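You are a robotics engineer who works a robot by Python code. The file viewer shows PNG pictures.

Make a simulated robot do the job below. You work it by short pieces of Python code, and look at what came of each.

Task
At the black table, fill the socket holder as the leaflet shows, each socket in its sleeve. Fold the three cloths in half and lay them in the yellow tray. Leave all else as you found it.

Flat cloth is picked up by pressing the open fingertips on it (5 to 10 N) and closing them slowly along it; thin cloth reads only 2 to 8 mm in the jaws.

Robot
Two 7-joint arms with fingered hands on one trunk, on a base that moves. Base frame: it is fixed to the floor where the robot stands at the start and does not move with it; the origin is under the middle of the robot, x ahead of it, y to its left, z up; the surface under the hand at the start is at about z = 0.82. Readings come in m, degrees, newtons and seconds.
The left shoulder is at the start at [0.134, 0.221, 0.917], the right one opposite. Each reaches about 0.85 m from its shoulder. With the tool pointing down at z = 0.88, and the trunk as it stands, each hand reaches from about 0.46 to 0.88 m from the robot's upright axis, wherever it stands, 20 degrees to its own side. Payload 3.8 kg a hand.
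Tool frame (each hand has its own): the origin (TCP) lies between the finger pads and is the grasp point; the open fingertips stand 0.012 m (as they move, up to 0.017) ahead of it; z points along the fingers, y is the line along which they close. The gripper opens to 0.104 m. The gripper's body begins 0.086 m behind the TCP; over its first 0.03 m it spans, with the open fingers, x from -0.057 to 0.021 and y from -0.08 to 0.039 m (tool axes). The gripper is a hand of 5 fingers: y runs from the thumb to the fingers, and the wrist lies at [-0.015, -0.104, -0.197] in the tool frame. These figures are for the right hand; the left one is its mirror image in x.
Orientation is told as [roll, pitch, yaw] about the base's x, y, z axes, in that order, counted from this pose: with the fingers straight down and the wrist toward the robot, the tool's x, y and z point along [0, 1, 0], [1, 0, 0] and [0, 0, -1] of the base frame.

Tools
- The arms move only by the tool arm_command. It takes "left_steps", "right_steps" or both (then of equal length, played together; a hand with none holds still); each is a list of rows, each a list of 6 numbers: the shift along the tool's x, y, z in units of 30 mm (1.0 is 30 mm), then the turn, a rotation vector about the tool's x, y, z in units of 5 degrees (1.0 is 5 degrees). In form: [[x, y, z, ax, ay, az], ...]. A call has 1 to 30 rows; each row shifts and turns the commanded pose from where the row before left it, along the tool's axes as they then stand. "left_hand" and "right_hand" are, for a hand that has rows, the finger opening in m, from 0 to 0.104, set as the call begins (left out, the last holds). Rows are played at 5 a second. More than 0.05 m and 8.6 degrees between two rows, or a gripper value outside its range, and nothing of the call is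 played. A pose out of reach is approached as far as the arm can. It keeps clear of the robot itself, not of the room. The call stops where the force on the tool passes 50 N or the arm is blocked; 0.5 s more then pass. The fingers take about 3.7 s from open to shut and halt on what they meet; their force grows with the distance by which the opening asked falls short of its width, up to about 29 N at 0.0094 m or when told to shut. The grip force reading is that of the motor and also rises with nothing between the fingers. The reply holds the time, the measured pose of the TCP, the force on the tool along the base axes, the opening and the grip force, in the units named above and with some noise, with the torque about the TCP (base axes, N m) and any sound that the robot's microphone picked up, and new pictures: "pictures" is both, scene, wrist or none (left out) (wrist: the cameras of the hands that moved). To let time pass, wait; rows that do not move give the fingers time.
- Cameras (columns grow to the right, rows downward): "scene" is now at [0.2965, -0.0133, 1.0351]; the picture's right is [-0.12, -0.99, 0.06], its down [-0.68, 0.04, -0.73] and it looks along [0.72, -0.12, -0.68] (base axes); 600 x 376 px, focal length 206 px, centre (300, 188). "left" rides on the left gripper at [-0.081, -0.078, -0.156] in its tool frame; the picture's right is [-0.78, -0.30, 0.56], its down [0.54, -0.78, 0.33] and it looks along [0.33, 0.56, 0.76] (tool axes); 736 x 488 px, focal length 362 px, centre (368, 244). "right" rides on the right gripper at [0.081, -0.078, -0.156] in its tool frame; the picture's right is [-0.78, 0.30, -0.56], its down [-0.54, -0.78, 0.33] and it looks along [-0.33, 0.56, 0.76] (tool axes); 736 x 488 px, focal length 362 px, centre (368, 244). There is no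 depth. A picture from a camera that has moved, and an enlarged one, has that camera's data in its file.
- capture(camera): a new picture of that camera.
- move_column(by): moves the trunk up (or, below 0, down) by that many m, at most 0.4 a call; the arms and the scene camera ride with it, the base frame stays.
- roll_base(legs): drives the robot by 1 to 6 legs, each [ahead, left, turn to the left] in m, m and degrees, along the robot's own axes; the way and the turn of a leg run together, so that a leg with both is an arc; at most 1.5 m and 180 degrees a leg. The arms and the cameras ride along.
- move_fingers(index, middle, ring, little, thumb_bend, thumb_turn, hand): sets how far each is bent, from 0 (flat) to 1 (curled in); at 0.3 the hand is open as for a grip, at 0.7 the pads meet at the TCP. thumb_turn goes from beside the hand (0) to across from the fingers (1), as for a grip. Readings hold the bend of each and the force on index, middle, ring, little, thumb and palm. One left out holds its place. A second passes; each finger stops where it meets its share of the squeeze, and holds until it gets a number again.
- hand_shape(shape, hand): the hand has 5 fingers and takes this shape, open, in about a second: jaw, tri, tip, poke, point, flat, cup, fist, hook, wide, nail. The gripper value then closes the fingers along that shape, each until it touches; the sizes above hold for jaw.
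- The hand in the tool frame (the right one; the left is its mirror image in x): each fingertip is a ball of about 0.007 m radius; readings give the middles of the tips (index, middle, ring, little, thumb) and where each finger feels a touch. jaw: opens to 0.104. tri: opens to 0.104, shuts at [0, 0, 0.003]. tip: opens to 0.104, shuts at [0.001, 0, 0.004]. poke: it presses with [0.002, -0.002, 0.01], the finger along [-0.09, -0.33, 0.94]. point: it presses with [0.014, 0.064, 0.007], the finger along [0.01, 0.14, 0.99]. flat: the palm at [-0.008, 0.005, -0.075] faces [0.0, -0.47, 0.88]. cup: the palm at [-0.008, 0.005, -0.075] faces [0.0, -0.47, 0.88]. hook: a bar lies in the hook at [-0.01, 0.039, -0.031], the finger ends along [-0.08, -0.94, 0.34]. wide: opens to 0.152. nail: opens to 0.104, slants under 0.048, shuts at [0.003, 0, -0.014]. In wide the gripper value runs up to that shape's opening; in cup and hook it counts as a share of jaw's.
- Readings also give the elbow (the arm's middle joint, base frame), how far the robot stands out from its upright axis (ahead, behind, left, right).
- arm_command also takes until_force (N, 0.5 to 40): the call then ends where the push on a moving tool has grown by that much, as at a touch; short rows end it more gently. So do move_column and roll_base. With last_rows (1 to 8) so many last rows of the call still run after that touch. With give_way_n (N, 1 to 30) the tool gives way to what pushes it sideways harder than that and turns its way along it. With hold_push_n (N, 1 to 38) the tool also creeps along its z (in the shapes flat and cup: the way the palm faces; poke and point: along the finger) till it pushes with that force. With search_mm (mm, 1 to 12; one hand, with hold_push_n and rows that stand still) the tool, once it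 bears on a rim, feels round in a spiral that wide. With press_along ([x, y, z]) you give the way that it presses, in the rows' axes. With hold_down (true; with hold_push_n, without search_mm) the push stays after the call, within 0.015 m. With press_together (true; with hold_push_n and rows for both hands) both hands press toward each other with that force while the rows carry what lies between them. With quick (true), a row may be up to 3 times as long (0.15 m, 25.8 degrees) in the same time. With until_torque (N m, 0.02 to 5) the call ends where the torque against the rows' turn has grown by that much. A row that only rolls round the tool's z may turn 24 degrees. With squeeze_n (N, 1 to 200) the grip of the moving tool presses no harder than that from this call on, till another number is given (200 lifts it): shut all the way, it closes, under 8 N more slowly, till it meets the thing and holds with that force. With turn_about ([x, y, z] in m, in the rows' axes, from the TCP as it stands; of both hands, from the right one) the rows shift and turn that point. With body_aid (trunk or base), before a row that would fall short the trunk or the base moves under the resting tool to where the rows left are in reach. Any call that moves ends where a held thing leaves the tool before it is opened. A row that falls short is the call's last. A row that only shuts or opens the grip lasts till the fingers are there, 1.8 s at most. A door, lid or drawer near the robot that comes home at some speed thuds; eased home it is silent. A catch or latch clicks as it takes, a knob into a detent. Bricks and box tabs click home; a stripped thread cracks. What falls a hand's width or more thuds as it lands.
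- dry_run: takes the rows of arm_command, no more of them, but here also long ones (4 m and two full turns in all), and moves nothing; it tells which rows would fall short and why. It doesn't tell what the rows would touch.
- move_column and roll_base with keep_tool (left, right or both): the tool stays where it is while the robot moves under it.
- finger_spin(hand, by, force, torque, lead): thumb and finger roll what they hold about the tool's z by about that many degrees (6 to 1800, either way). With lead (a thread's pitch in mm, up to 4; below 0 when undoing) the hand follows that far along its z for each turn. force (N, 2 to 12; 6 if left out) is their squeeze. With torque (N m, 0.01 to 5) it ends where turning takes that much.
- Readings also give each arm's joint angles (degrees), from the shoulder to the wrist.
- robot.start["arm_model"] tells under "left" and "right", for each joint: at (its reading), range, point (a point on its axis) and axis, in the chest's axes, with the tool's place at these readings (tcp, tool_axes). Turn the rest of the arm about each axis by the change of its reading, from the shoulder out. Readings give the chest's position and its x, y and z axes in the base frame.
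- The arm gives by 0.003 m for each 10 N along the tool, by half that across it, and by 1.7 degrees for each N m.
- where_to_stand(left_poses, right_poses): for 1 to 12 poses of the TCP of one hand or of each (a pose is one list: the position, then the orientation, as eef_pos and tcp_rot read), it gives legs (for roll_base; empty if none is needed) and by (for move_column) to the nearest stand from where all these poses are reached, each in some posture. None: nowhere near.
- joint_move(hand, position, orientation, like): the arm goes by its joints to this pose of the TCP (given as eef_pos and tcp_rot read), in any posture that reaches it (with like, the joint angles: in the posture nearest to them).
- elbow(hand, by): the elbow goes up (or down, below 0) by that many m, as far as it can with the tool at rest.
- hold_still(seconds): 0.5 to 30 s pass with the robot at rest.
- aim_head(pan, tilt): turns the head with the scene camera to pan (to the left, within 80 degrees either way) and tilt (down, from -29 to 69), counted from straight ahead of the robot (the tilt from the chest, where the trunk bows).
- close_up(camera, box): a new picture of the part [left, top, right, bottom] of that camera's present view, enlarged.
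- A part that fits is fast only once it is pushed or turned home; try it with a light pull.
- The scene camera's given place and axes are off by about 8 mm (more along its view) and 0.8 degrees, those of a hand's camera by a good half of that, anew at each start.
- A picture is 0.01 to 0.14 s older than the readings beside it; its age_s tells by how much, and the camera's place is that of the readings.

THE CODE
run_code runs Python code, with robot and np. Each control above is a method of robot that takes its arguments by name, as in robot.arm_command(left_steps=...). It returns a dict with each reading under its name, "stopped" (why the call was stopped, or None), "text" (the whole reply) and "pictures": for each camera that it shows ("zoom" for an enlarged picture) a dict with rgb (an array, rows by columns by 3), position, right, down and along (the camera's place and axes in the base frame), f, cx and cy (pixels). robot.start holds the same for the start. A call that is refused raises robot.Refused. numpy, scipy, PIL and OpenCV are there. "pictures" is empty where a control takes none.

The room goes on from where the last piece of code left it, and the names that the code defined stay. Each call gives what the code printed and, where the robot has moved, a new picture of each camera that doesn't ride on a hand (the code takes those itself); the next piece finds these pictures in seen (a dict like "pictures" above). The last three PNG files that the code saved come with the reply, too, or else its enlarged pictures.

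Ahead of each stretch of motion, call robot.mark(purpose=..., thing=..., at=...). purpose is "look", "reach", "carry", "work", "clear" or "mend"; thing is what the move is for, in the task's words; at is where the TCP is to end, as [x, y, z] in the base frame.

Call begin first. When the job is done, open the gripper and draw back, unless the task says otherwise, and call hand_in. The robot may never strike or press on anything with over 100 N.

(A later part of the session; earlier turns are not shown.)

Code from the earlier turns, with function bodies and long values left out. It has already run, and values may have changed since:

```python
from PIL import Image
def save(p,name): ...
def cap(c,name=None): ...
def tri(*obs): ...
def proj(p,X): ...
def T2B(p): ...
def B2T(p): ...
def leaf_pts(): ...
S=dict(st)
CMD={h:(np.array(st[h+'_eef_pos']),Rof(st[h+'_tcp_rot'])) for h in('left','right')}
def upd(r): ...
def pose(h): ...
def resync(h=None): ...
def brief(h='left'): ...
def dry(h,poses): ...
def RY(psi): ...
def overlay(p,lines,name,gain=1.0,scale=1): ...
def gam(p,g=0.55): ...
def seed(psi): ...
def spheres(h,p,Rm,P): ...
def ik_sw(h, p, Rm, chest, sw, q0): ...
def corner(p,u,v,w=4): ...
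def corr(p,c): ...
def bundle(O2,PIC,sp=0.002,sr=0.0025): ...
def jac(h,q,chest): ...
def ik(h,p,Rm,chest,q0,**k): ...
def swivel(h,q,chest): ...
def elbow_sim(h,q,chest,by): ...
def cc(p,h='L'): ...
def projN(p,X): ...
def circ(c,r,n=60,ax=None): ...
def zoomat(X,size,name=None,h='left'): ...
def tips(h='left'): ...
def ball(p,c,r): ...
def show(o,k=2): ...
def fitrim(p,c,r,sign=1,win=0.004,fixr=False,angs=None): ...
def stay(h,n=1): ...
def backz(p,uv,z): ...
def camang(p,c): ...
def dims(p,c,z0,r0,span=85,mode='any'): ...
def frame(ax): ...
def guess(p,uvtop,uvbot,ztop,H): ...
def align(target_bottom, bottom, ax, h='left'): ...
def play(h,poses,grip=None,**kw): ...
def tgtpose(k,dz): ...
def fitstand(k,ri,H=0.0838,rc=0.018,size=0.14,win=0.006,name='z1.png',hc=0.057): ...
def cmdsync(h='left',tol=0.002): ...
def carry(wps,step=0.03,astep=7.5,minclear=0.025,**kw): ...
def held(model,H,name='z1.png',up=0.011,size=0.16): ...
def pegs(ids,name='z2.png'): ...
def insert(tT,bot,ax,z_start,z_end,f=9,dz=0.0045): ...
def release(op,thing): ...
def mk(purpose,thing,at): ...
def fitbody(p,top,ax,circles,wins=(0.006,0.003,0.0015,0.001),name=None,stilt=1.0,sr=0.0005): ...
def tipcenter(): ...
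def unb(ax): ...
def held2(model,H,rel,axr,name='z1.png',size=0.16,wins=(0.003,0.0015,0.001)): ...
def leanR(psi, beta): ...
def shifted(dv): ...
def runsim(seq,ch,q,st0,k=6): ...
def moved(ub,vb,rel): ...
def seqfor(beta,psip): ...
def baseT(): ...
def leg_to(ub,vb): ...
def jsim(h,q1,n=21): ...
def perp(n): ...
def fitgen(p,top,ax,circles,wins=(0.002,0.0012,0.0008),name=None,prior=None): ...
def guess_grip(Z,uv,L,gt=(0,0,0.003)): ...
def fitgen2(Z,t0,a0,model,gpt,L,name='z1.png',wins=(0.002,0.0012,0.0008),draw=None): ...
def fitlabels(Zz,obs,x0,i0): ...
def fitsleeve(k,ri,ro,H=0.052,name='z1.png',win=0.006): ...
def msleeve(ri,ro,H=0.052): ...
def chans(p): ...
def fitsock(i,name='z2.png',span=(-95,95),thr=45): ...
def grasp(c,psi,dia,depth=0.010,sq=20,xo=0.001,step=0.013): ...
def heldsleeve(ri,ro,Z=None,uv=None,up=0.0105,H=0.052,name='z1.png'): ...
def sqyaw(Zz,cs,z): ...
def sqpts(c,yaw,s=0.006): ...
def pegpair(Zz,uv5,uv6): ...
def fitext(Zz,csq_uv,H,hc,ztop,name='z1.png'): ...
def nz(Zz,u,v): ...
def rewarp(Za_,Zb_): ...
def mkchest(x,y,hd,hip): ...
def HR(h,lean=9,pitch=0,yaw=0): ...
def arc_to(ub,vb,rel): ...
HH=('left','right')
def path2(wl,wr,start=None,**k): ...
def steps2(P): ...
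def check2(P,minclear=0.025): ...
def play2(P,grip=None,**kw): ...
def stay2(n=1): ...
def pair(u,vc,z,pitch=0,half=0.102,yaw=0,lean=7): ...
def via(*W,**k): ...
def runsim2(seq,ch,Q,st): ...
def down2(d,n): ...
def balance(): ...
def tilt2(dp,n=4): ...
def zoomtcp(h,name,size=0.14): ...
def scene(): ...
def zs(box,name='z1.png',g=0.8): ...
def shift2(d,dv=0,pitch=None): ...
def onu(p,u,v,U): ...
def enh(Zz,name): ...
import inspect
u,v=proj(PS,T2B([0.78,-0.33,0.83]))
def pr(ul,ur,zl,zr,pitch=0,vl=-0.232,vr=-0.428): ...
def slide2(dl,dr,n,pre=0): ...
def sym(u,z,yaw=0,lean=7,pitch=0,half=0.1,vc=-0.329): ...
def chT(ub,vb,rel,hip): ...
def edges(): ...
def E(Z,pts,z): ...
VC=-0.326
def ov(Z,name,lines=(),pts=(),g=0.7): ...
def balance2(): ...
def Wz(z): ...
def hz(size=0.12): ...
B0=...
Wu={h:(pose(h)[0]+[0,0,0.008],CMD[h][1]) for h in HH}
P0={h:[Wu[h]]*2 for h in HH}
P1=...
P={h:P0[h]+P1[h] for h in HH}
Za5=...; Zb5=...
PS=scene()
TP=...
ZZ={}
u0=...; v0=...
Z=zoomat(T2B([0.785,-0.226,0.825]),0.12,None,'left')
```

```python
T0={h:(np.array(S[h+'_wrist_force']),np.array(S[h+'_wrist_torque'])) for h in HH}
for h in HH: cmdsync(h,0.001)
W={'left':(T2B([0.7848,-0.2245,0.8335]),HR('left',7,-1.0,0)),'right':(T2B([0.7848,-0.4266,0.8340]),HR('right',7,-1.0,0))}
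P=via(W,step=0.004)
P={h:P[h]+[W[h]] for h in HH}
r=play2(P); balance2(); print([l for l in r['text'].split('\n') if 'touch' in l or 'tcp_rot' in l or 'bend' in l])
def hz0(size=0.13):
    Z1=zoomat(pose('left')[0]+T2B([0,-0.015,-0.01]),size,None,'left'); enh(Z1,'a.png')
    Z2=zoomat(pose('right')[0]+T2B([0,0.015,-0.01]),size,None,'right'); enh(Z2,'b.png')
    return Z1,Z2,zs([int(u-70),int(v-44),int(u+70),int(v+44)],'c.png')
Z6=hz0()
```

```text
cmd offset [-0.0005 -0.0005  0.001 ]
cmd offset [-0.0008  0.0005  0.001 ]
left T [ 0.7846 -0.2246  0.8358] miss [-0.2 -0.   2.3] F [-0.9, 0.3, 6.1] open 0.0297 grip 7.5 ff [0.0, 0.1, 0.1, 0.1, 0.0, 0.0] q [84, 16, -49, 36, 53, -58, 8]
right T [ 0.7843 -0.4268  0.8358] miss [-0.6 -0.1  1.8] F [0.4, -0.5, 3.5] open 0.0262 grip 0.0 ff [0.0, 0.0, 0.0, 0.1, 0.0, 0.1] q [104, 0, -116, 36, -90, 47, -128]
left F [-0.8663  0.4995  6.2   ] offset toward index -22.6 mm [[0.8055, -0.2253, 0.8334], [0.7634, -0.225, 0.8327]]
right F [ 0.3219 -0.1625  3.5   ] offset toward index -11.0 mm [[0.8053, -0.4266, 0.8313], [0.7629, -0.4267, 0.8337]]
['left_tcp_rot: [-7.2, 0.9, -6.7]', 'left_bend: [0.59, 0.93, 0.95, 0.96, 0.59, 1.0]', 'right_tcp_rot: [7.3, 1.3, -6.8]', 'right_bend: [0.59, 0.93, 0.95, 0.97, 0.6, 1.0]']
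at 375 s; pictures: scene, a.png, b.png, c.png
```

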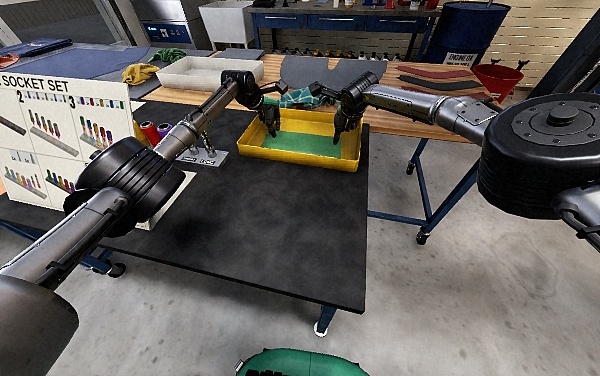

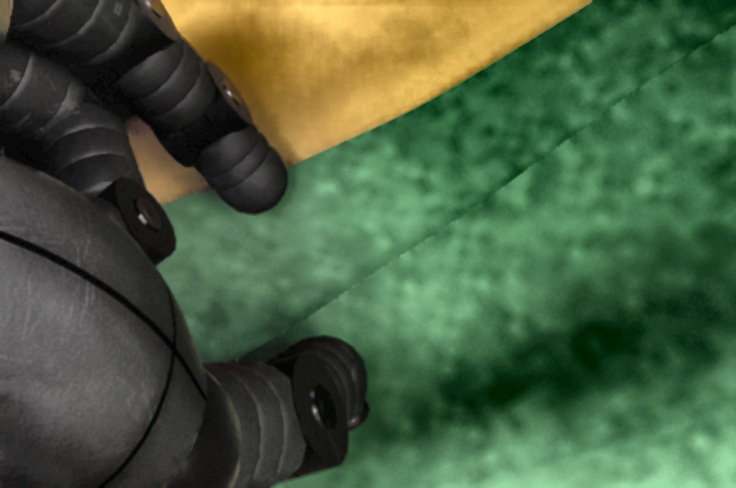

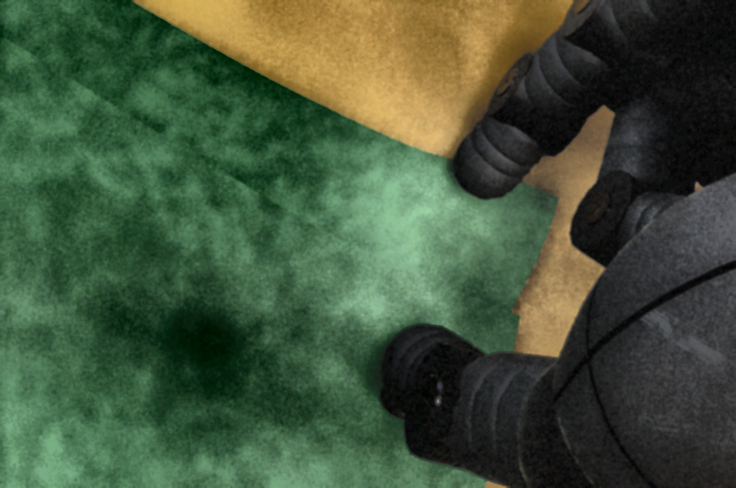

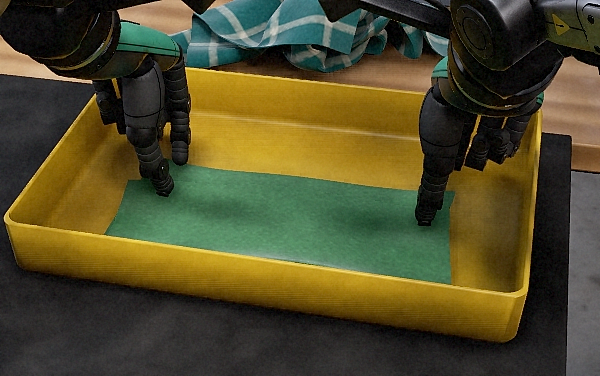

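```python
r=upd(robot.move_fingers(index=0.58,thumb_bend=0.60,hand='left')); resync(); balance2(); print(S['left_bend'],S['left_fingertips'][::4],S['left_grip_force'],S['left_shape'])
for h in HH: cmdsync(h,0.0005)
W={'left':(T2B([0.7848,-0.2245,0.8345]),HR('left',7,-3.5,0)),'right':(T2B([0.7848,-0.4266,0.8340]),HR('right',7,-3.3,0))}
r=play2({h:[W[h]]*3 for h in HH}); balance2(); print([l for l in r['text'].split('\n') if 'touch' in l or 'tcp_rot' in l or 'bend' in l])
```

```text
left F [ 0.2466 -0.3731  5.5   ] offset toward index -20.3 mm [[0.8085, -0.2315, 0.8329], [0.767, -0.225, 0.8335]]
right F [-0.4331  0.2498  0.8   ] offset toward index 5.9 mm [[0.7973, -0.4247, 0.8315], [0.7693, -0.4251, 0.834]]
[0.58, 0.95, 0.97, 0.98, 0.6, 1.0] [[-0.0066, 0.023, 0.0031], [0.0, -0.0184, 0.0023]] 0.1 fingers
cmd offset [-0.0001  0.0006 -0.0019]
cmd offset [ 0.0009 -0.0009  0.0013]
left T [ 0.785  -0.2246  0.8363] miss [ 0.2 -0.1  1.8] F [0.5, 0.4, 4.3] open 0.0292 grip 0.1 ff [0.1, 0.1, 0.1, 0.0, 0.1, 0.0] q [87, 12, -48, 27, 54, -59, 4]
right T [ 0.7843 -0.4257  0.8355] miss [-0.4  1.   1.5] F [-1.3, 0.0, 6.0] open 0.0292 grip 0.1 ff [0.1, 0.0, 0.0, 0.0, 0.1, 0.1] q [103, -2, -114, 31, -88, 49, -132]
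left F [0.5116 0.767  4.4   ] offset toward index 18.9 mm [[0.8078, -0.2315, 0.8327], [0.7646, -0.2233, 0.8344]]
right F [-1.4259  0.1296  6.    ] offset toward index 15.9 mm [[0.8026, -0.4256, 0.8315], [0.7593, -0.4252, 0.8333]]
['left_tcp_rot: [-6.9, 3.2, -6.9]', 'left_bend: [0.58, 0.95, 0.97, 0.98, 0.6, 1.0]', 'right_tcp_rot: [7.0, 2.6, -6.9]', 'right_bend: [0.6, 0.93, 0.95, 0.96, 0.58, 1.0]']
at 377 s; pictures: scene
```

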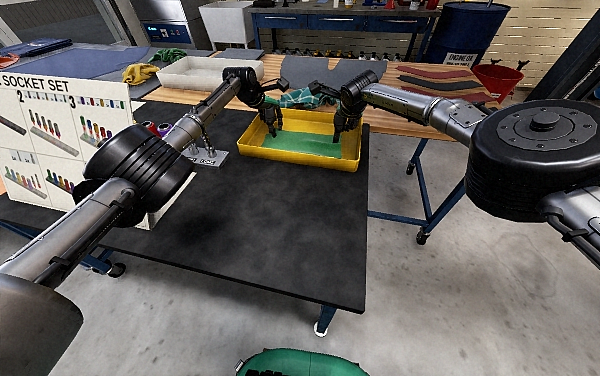

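```python
Z7=hz0(); import shutil; shutil.copy('a.png','a0.png')
r=upd(robot.move_fingers(thumb_bend=0.68,hand='left')); resync(); balance2(); print(S['left_bend'],S['left_fingertips'][::4],S['left_grip_force'],S['left_finger forces'])
Z8=hz0()
im=Image.new('RGB',(1472,488)); im.paste(Image.open('a0.png'),(0,0)); im.paste(Image.open('a.png'),(736,0)); im.save('a.png')
```

```text
left F [0.0392 0.5084 4.7   ] offset toward index 7.1 mm [[0.8076, -0.2316, 0.8327], [0.7739, -0.2256, 0.8336]]
right F [-1.4499  0.3282  6.6   ] offset toward index 19.0 mm [[0.8059, -0.4247, 0.8309], [0.764, -0.4258, 0.8343]]
[0.58, 0.95, 0.97, 0.98, 0.67, 1.0] [[-0.0066, 0.023, 0.0031], [-0.0005, -0.0107, 0.0034]] 0.0 [0.0, 0.0, 0.0, 0.0, 0.1, 0.1]
at 378 s; pictures: scene, b.png, c.png, a.png
```

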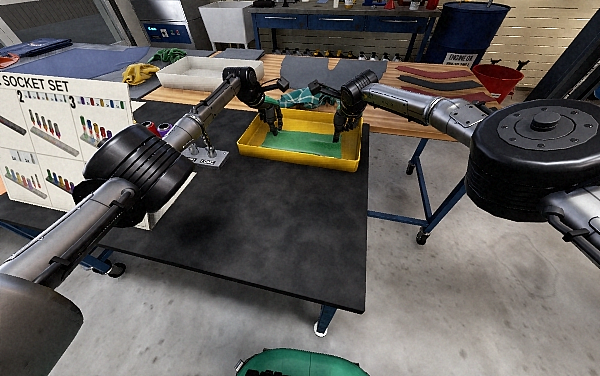

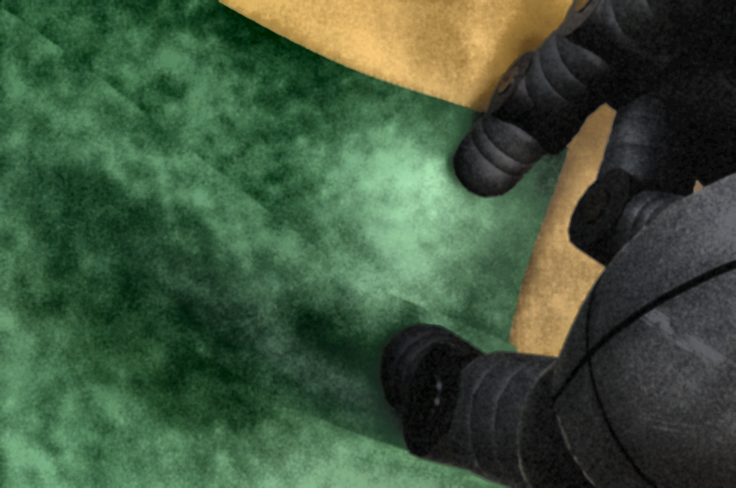

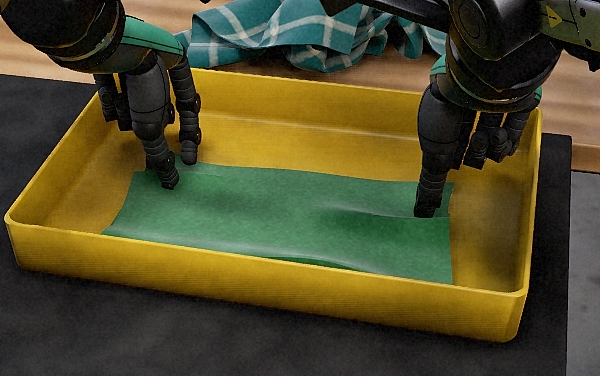

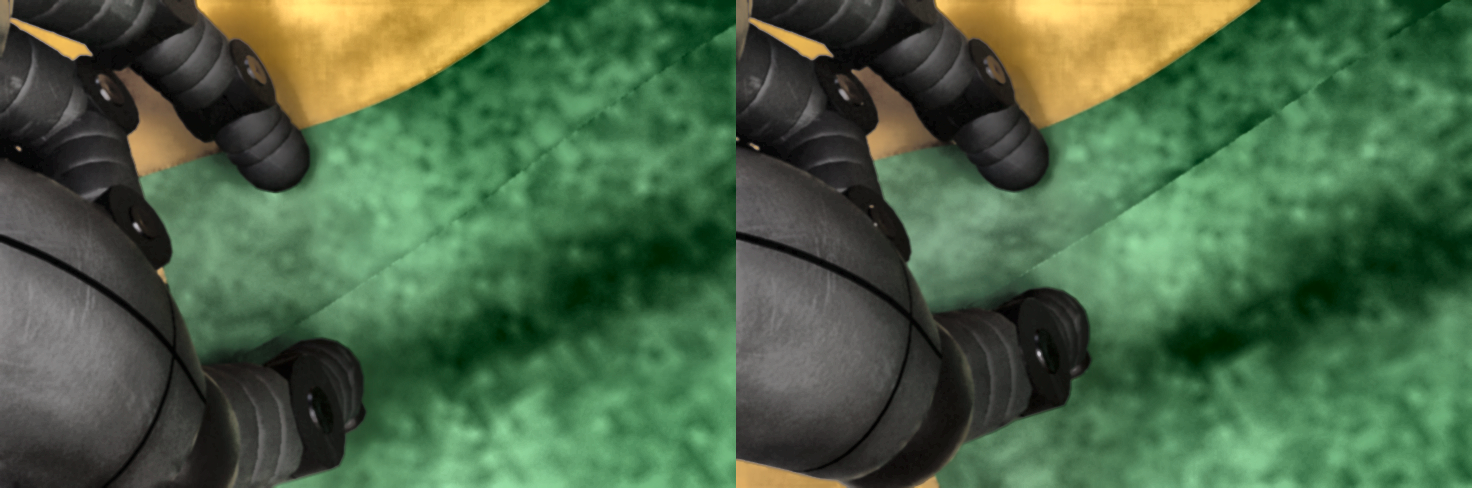

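```python
r=upd(robot.move_fingers(thumb_bend=0.76,hand='right')); resync(); balance2(); print(S['right_bend'],S['right_fingertips'][::4],S['right_grip_force'],S['right_finger forces'])
r=upd(robot.move_fingers(thumb_bend=0.80,hand='left')); resync(); balance2(); print(S['left_bend'],S['left_fingertips'][::4],S['left_grip_force'],S['left_finger forces'])
Z9=hz0()
```

```text
left F [0.1385 0.5204 4.4   ] offset toward index 11.8 mm [[0.8076, -0.2317, 0.8327], [0.7739, -0.2257, 0.8336]]
right F [-1.3386  0.2409  6.6   ] offset toward index 19.0 mm [[0.8067, -0.4252, 0.8316], [0.7867, -0.4227, 0.8379]]
[0.58, 0.93, 0.95, 0.96, 0.76, 1.0] [[0.0001, 0.0222, 0.0036], [0.0032, 0.002, -0.0015]] 0.1 [0.1, 0.0, 0.0, 0.1, 0.0, 0.0]
left F [-0.0601  0.4964  4.3   ] offset toward index 11.8 mm [[0.8086, -0.2315, 0.8317], [0.7935, -0.2276, 0.8412]]
right F [-1.3386  0.2409  6.3   ] offset toward index 21.2 mm [[0.8067, -0.4252, 0.8316], [0.7876, -0.4226, 0.838]]
[0.57, 0.95, 0.97, 0.98, 0.77, 1.0] [[-0.0063, 0.024, 0.0041], [-0.0035, 0.0084, -0.005]] 0.0 [0.0, 0.0, 0.0, 0.0, 0.0, 0.0]
at 380 s; pictures: scene, a.png, b.png, c.png
```

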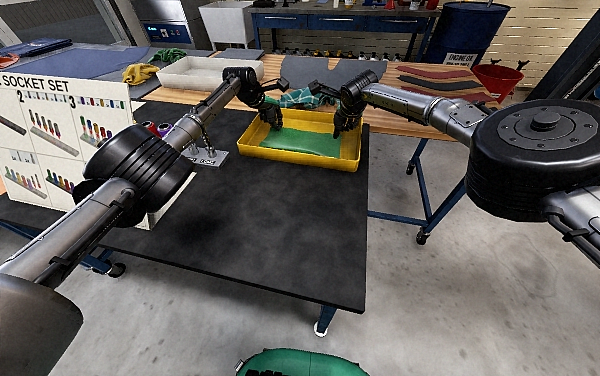

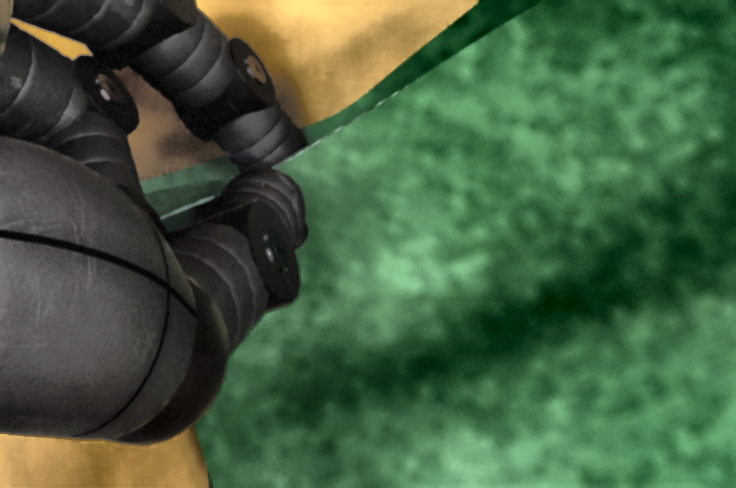

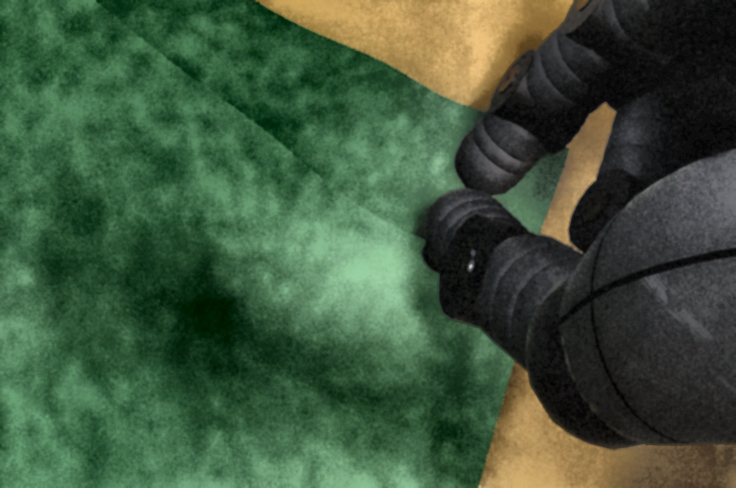

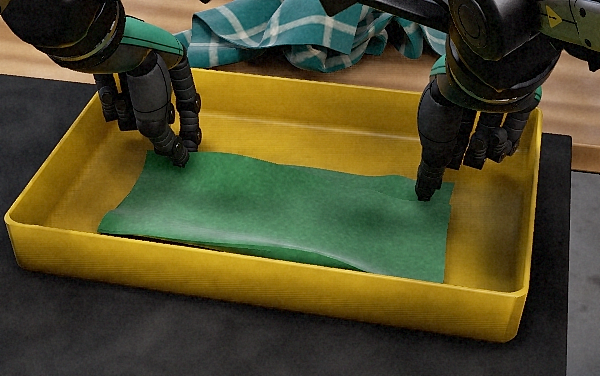

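```python
print('L up',E(Z9[0],[(165,218),(380,103),(540,2)],.834),'lo',E(Z9[0],[(142,179),(350,105),(478,2)],.823))
print('R up',E(Z9[1],[(420,238),(300,160),(130,22)],.825),'lo',E(Z9[1],[(568,150),(470,106),(260,2)],.823))
PS=scene()
u0,v0=proj(PS,T2B([0.74,-0.235,0.83])); Za=zs([int(u0-36),int(v0-22),int(u0+36),int(v0+23)],'a.png',0.6)
PL=cc(cap('left'),'L'); PR=cc(cap('right'),'R'); save(gam(PL,0.7),'b.png'); save(gam(PR,0.7),'c.png')
```

```text
L up [[0.806, -0.2075], [0.8047, -0.2537], [0.8064, -0.2861]] lo [[0.8225, -0.2003], [0.8134, -0.2463], [0.8189, -0.2765]]
R up [[0.7908, -0.4191], [0.7935, -0.393], [0.8017, -0.3558]] lo [[0.8235, -0.4431], [0.8213, -0.42], [0.8188, -0.3741]]
at 380 s; pictures: a.png, b.png, c.png
```

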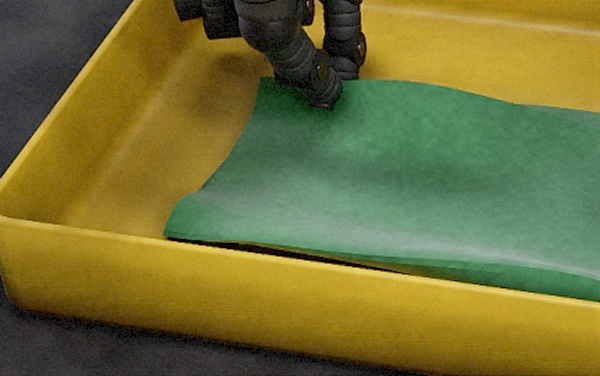

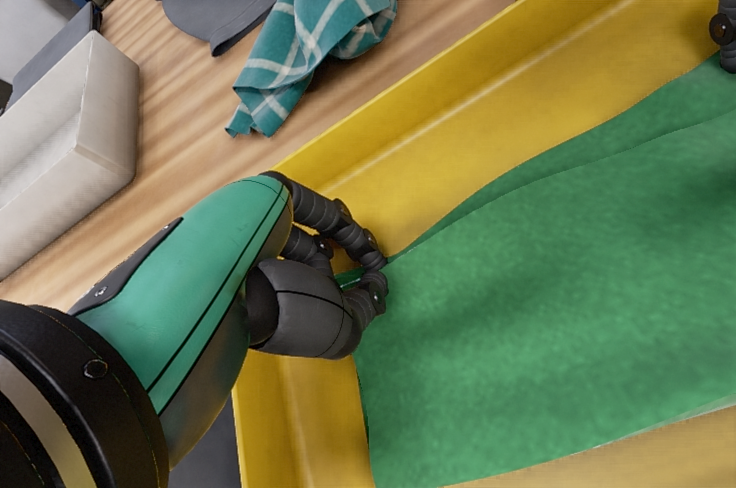

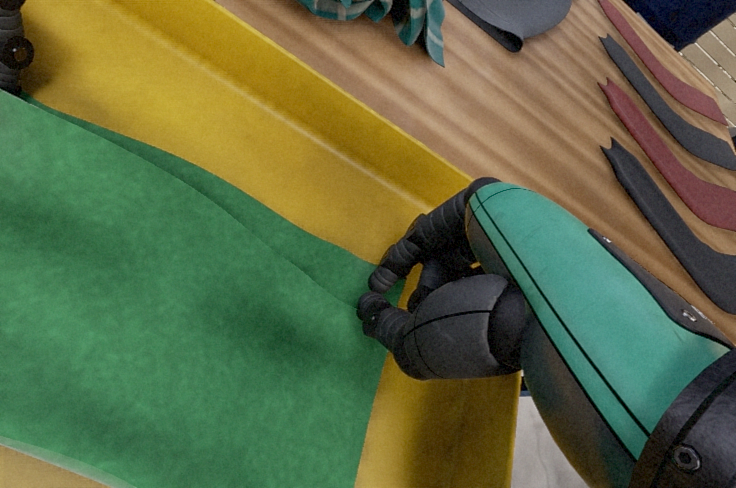

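```python
cmdsync('right',0.0005)
h='right'
r=play(h,[(T2B([0.783,-0.4262,0.841]),HR(h,7,-3.3,0))]*2)
r=upd(robot.move_fingers(thumb_bend=0.56,hand=h)); resync(); print(S['right_bend'],S['right_fingertips'][::4])
r=play(h,[(T2B([0.781,-0.4262,z]),HR(h,7,-1.9,0)) for z in (0.839,0.836,0.8338,0.8338)]); balance2()
Z10=hz0()
```

```text
cmd offset [ 0.0001 -0.0002 -0.0039]
[0.54, 0.93, 0.95, 0.96, 0.58, 1.0] [[-0.001, 0.025, 0.0044], [0.0002, -0.0256, 0.0031]]
left F [0.1145 0.719  4.8   ] offset toward index 13.7 mm [[0.8087, -0.2313, 0.832], [0.7936, -0.2277, 0.8413]]
right F [-0.024   0.1986  3.7   ] offset toward index 30.8 mm [[0.8066, -0.4264, 0.8307], [0.7544, -0.4261, 0.8343]]
at 383 s; pictures: scene, a.png, b.png, c.png
```

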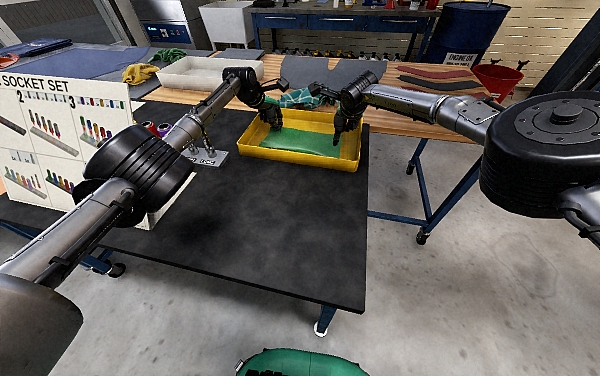

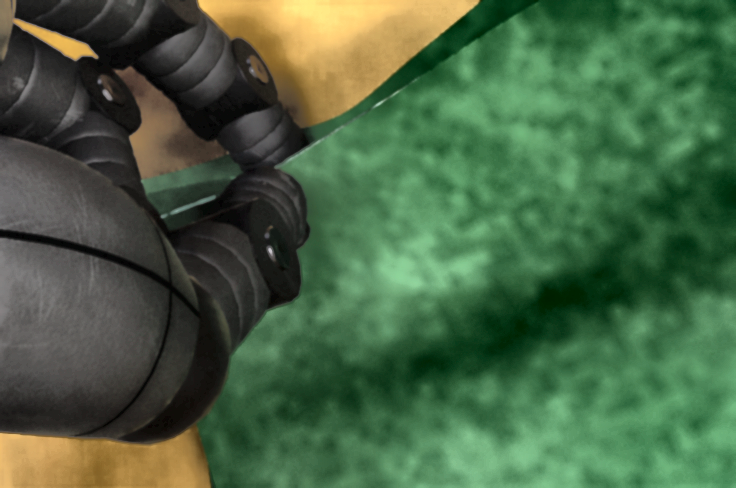

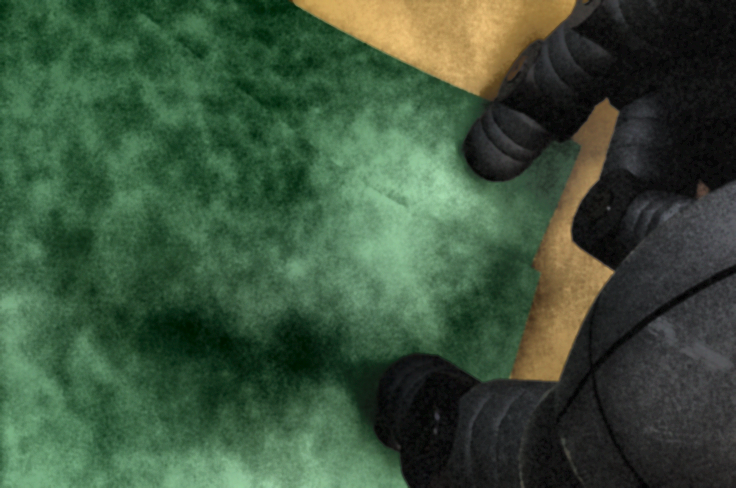

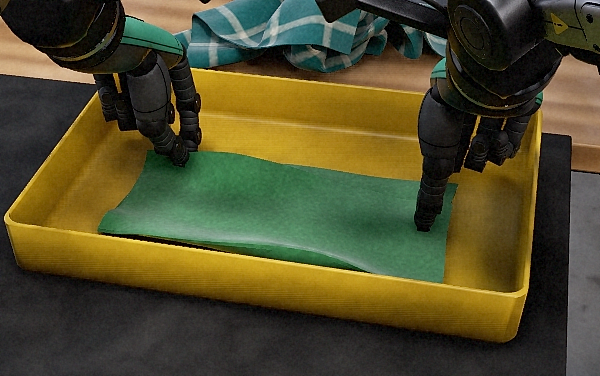

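```python
print('R up',E(Z10[1],[(405,205),(533,268),(190,45)],.825),'lo',E(Z10[1],[(578,146),(485,100)],.823))
cmdsync('right',0.0005)
r=play(h,[(T2B([0.781,-0.4262,0.8330]),HR(h,7,-0.2,0))]*3); balance2()
r=upd(robot.move_fingers(thumb_bend=0.84,hand=h)); resync(); balance2(); print(S['right_bend'],S['right_fingertips'][::4],S['right_grip_force'],S['right_finger forces'])
Z11=hz0()
```

```text
R up [[0.7921, -0.4151], [0.7927, -0.4433], [0.8002, -0.3675]] lo [[0.8226, -0.4462], [0.8214, -0.4236]]
cmd offset [-0.0003 -0.0005 -0.0026]
left F [-0.2226  0.1745  4.9   ] offset toward index 18.7 mm [[0.8087, -0.2312, 0.8319], [0.7936, -0.2276, 0.8412]]
right F [ 0.1113 -0.0873  5.2   ] offset toward index -8.4 mm [[0.8072, -0.4258, 0.8315], [0.7554, -0.4263, 0.8329]]
left F [-0.1593  0.4844  4.8   ] offset toward index 17.3 mm [[0.8087, -0.2312, 0.832], [0.7936, -0.2277, 0.8413]]
right F [-0.4603 -0.3579  4.7   ] offset toward index 29.0 mm [[0.8064, -0.4264, 0.8304], [0.7945, -0.4213, 0.8443]]
[0.55, 0.93, 0.95, 0.96, 0.78, 1.0] [[-0.001, 0.0251, 0.0053], [0.0058, 0.0131, -0.0079]] 0.1 [0.0, 0.0, 0.0, 0.1, 0.1, 0.0]
at 385 s; pictures: scene, a.png, b.png, c.png
```

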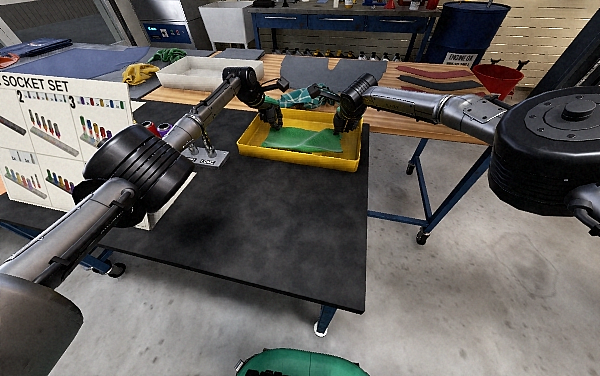

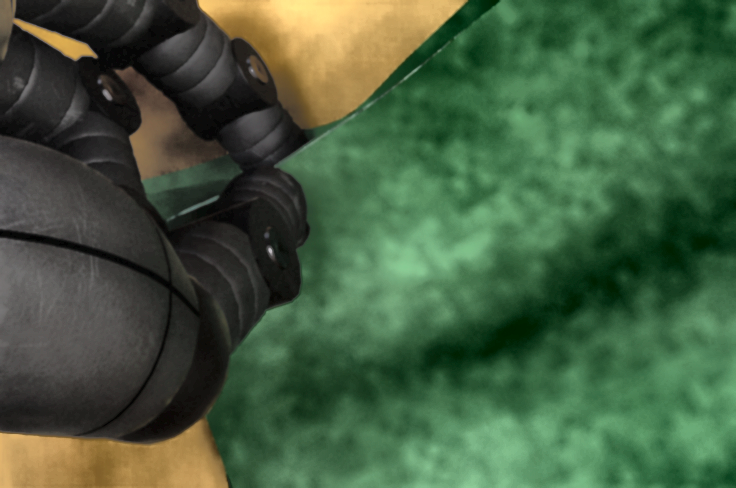

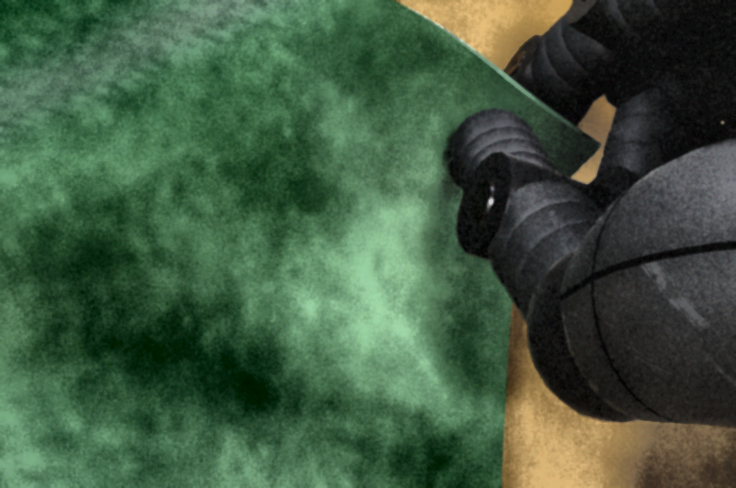

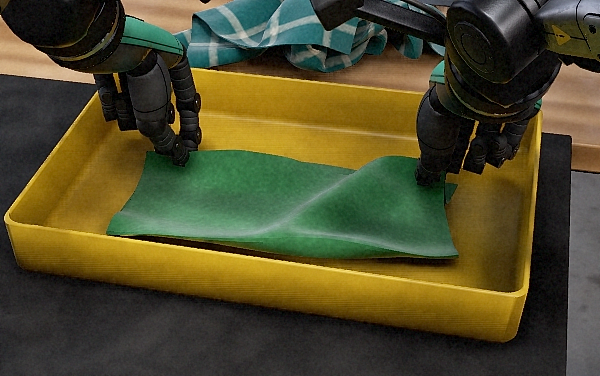

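```python
r=upd(robot.move_fingers(thumb_bend=0.86,hand='left')); resync(); print(S['left_bend'],S['left_fingertips'][::4],S['left_grip_force'],S['left_finger forces'])
for h in HH: cmdsync(h,0.0005)
mk('mend','green cloth',T2B([0.685,-0.326,0.955]))
def ed(ul,zl,dz=-0.008,du=-0.004,pitch=0,vl=-0.220,vr=-0.430):
    return {'left':(T2B([ul,vl,zl]),HR('left',7,pitch,0)),'right':(T2B([ul+du,vr,zl+dz]),HR('right',7,pitch+2,0))}
P=via(ed(0.78,0.848,0,-0.004,-2,-0.224,-0.427),ed(0.745,0.880,-0.003,-0.008,0,-0.222,-0.428),ed(0.705,0.918,-0.008,-0.006,4),ed(0.682,0.958,-0.011,0,8),step=0.014,smooth=0.01)
if check2(P):
    r=play2(P)
    PL=cc(cap('left'),'L'); PR=cc(cap('right'),'R'); save(gam(PL,0.7),'a.png'); save(gam(PR,0.7),'b.png')
    ZS=zs([int(u-80),int(v-66),int(u+80),int(v+34)],'c.png')
```

```text
[0.56, 0.95, 0.97, 0.98, 0.82, 1.0] [[-0.0062, 0.025, 0.0035], [-0.005, 0.0152, -0.0078]] 0.0 [0.0, 0.0, 0.0, 0.0, 0.1, 0.1]
cmd offset [ 0.0001  0.0006 -0.0023]
cmd offset [ 0.0003 -0.     -0.003 ]
sim n 13 maxerr 0.0mm 0.0deg min clear 47 at row 7 sphere 19 qend [ 74.  42. -43.  91.  52. -73.  30.]
sim n 13 maxerr 0.1mm 0.0deg min clear 283 at row 12 sphere 11 qend [ 131.   18. -122.   90. -111.   52.  -88.]
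['every row is in reach']
left T [ 0.6826 -0.2209  0.9581] miss [ 0.5 -1.   0.1] F [0.0, -0.5, 0.1] open 0.0014 grip 0.0 ff [0.1, 0.0, 0.0, 0.0, 0.0, 0.1] q [75, 42, -45, 90, 53, -73, 30]
right T [ 0.6825 -0.4294  0.9471] miss [0.6 0.5 0.1] F [0.1, -0.1, -0.2] open 0.0035 grip 0.1 ff [0.0, 0.1, 0.0, 0.0, 0.1, 0.1] q [128, 20, -118, 90, -113, 56, -90]
at 390 s; pictures: scene, a.png, b.png, c.png
```

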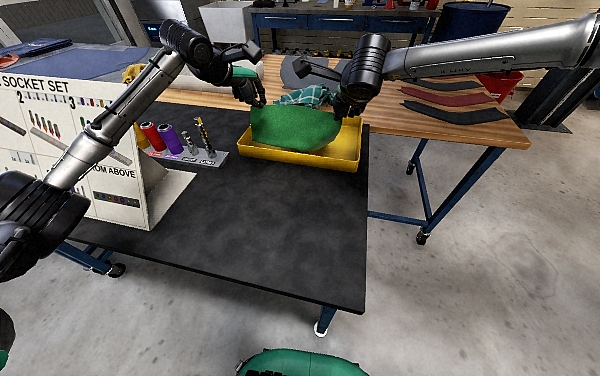

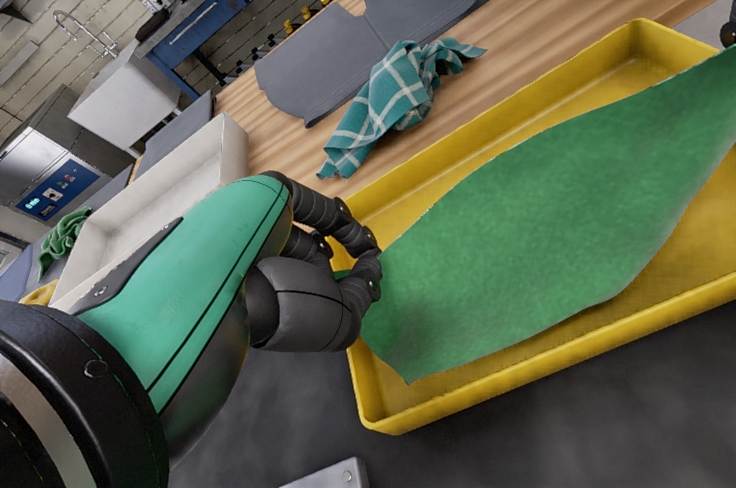

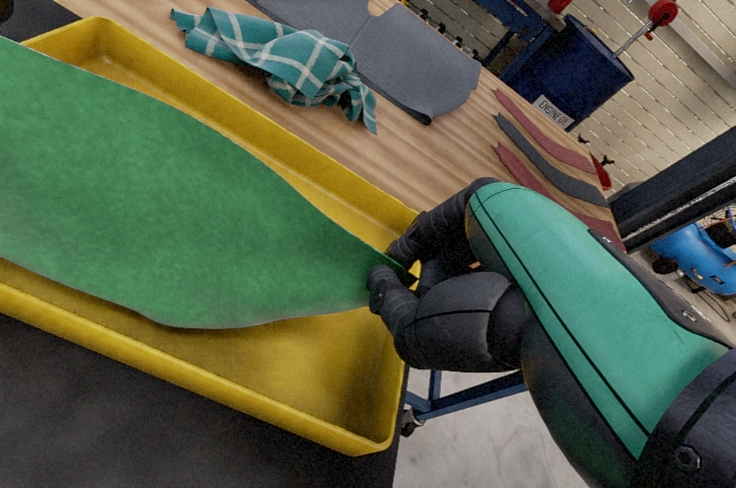

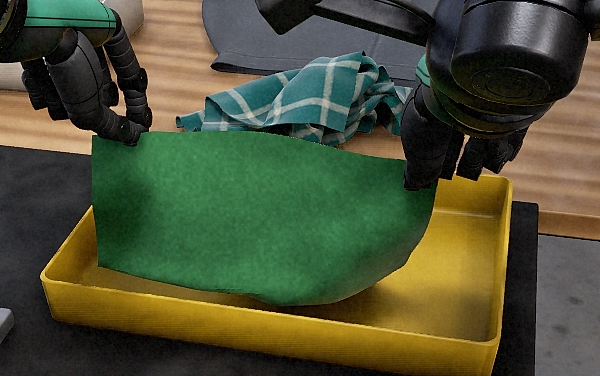

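```python
Z=zoomat(pose('right')[0]+T2B([0.02,0.0,-0.01]),0.10,None,'right'); save(gam(Z,0.55),'a.png')
PS=scene(); u0,v0=proj(PS,T2B([0.70,-0.40,0.89])); Z=zs([int(u0-45),int(v0-28),int(u0+45),int(v0+28)],'b.png',0.6)
rect=[[0.69,-0.197,.822],[0.822,-0.197,.822],[0.822,-0.45,.822],[0.69,-0.45,.822],[0.69,-0.197,.822]]
ov(Z,'b.png',[(rect,'red')],[],0.6)
ov(PL,'c.png',[(rect,'red')],[],0.7)
```

```text
at 390 s; pictures: a.png, b.png, c.png
```

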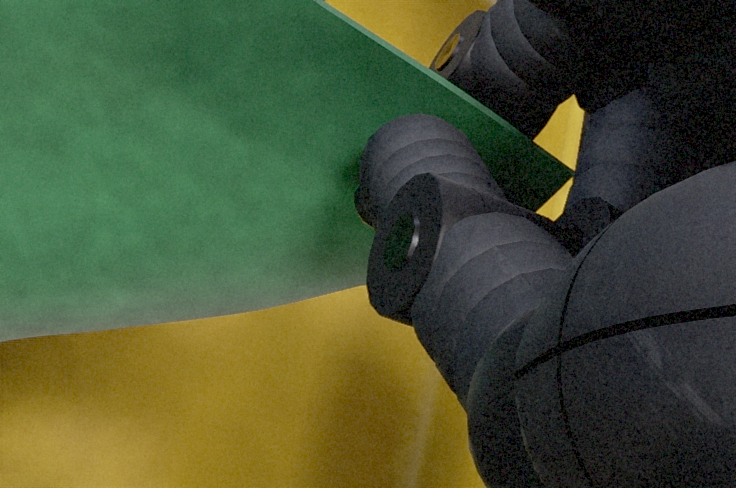

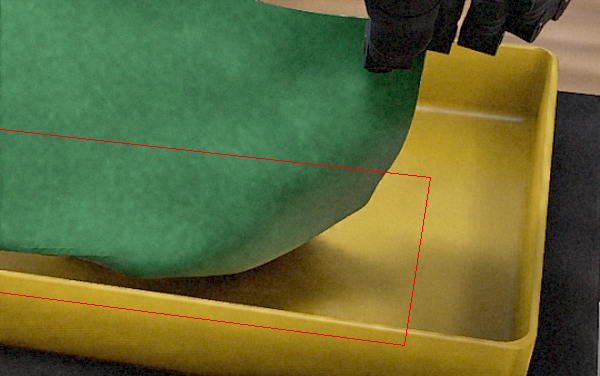

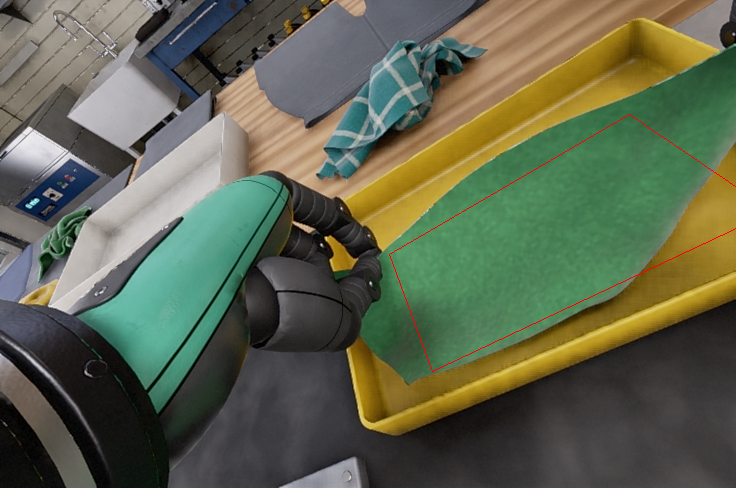

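```python
PO={'left':np.array([-0.0055,0.020,-0.003]),'right':np.array([0.0025,0.019,-0.002])}
for h in HH: print(B2T(pose(h)[0]+pose(h)[1]@PO[h]))
def ep(u,z,pitch,dz=-0.011,du=0,vl=-0.222,vr=-0.430):
    o={}
    for h,X in (('left',[u,vl,z]),('right',[u+du,vr,z+dz])):
        Rm=HR(h,7,pitch,0); o[h]=(T2B(X)-Rm@PO[h],Rm)
    return o
mk('mend','green cloth',T2B([0.69,-0.326,1.09]))
P=via(ep(0.712,1.03,10),ep(0.712,1.098,12),step=0.02)
if check2(P):
    r=play2(P)
    PL=cc(cap('left'),'L'); PR=cc(cap('right'),'R'); save(gam(PL,0.7),'a.png'); save(gam(PR,0.7),'b.png')
    ZS=zs([int(u-110),int(v-100),int(u+110),int(v+38)],'c.png')
```

```text
[ 0.7019 -0.2261  0.9643]
[ 0.7009 -0.4271  0.9525]
sim n 8 maxerr 0.1mm 0.0deg min clear 61 at row 0 sphere 17 qend [ 90.  38. -42.  83.  55. -81.  26.]
sim n 8 maxerr 0.0mm 0.0deg min clear 283 at row 0 sphere 11 qend [ 136.   20. -111.   82. -101.   62. -104.]
['every row is in reach']
left T [ 0.693  -0.2163  1.091 ] miss [-0.1  0.6  0.7] F [-0.1, -0.8, 0.2] open 0.0014 grip 0.0 ff [0.0, 0.0, 0.1, 0.0, 0.0, 0.0] q [90, 38, -42, 83, 56, -81, 27]
right T [ 0.6938 -0.4332  1.0812] miss [-0.2 -0.9  0.4] F [0.1, 0.4, -0.3] open 0.0032 grip 0.1 ff [0.1, 0.1, 0.0, 0.0, 0.0, 0.1] q [136, 20, -111, 82, -101, 62, -105]
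at 393 s; pictures: scene, a.png, b.png, c.png
```

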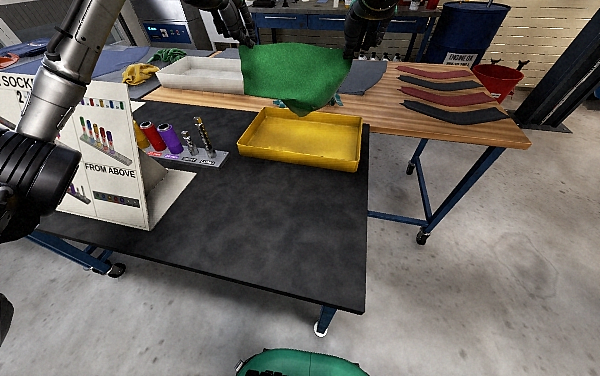

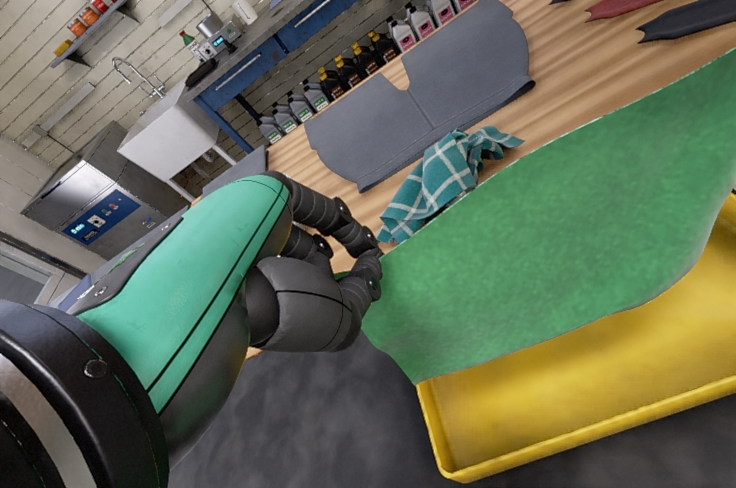

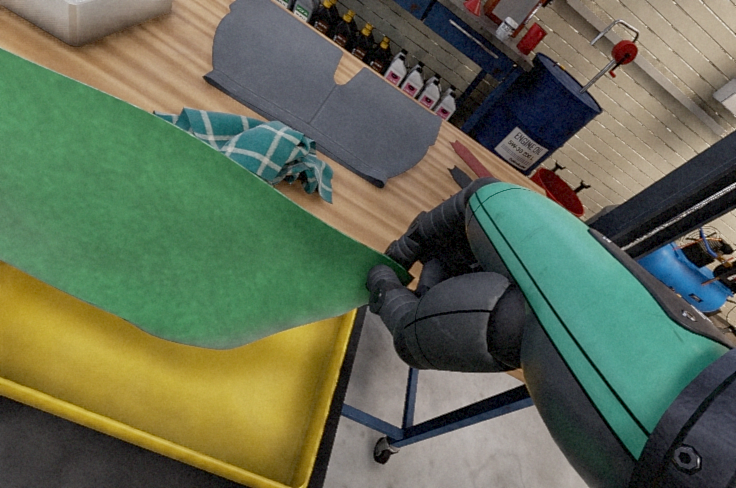

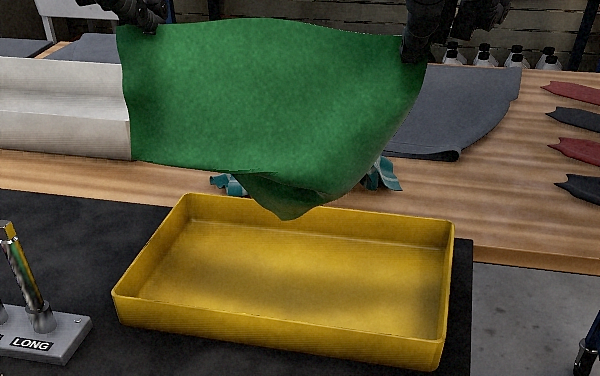

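```python
X=pose('left')[0]+pose('left')[1]@PO['left']
Z=zoomat(X+T2B([0,0.005,-0.005]),0.07,None,'left'); save(gam(Z,0.55),'a.png')
PS=scene(); u0,v0=proj(PS,X); Z=zs([int(u0-42),int(v0-14),int(u0+58),int(v0+49)],'b.png',0.55)
print(proj(PR,X), PS['position'], B2T(PS['position']))
u0,v0=proj(PS,T2B([0.72,-0.33,0.94])); Z=zs([int(u0-45),int(v0-28),int(u0+45),int(v0+28)],'c.png',0.55)
```

```text
[-76.0435  11.0605] [ 0.1561 -0.471   1.2252] [ 0.2116 -0.4488  1.2252]
at 393 s; pictures: a.png, b.png, c.png
```

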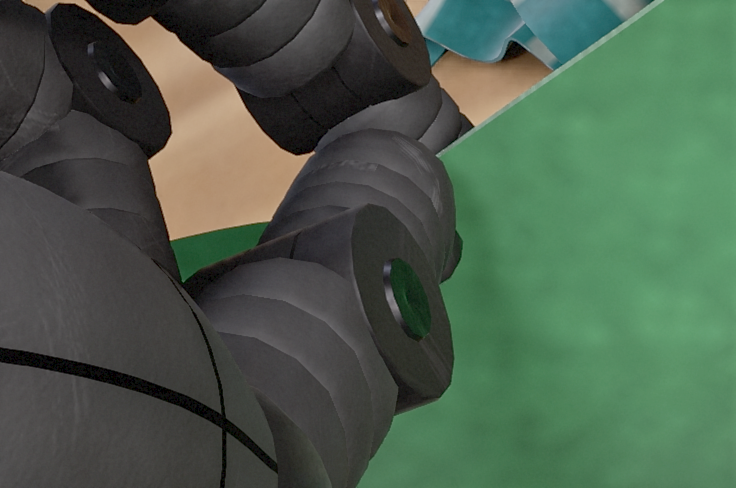

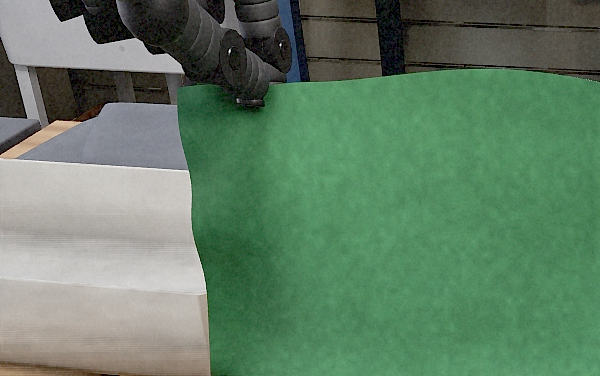

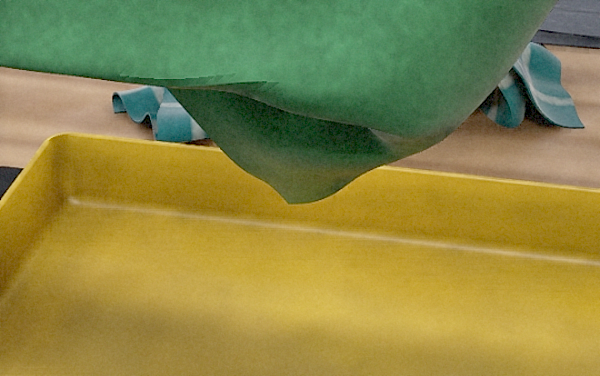

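```python
print('crease left', B2T(tri((ZS,131,160),(PL,415,384))[0]) if isinstance(tri((ZS,131,160),(PL,415,384)),tuple) else B2T(tri((ZS,131,160),(PL,415,384))))
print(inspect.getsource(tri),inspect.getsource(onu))
for uu in (0.70,0.72,0.74): print(uu,'TL',B2T(onu(ZS,117,27,uu)),'tip',B2T(onu(ZS,285,220,uu)),'crease',B2T(onu(ZS,131,160,uu)))
for uu in (0.76,0.78,0.80,0.83): print(uu,'tip',B2T(onu(ZS,285,220,uu)))
Z=zoomat(T2B([0.715,-0.205,1.02]),0.2,None,'left'); save(gam(Z,0.55),'a.png')
Z=zoomat(T2B([0.73,-0.33,1.07]),0.25,None,'left'); save(gam(Z,0.55),'b.png')
Z=zoomat(T2B([0.72,-0.36,0.97]),0.25,None,'right'); save(gam(Z,0.55),'c.png')
```

```text
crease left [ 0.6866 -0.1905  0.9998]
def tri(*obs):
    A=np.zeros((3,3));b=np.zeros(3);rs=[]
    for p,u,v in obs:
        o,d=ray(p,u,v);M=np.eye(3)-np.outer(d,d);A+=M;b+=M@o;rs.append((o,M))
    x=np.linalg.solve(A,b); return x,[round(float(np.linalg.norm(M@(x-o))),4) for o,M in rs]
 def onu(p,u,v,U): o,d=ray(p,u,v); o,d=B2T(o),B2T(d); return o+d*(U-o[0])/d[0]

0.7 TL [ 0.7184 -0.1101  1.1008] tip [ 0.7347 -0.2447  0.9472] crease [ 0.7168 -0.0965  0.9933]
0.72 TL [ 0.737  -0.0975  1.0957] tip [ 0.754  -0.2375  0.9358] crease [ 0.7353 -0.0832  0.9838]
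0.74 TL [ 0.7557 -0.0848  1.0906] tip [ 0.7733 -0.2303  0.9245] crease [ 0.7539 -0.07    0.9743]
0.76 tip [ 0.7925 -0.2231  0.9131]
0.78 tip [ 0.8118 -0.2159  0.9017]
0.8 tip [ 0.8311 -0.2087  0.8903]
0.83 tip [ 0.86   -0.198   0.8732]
at 393 s; pictures: a.png, b.png, c.png
```

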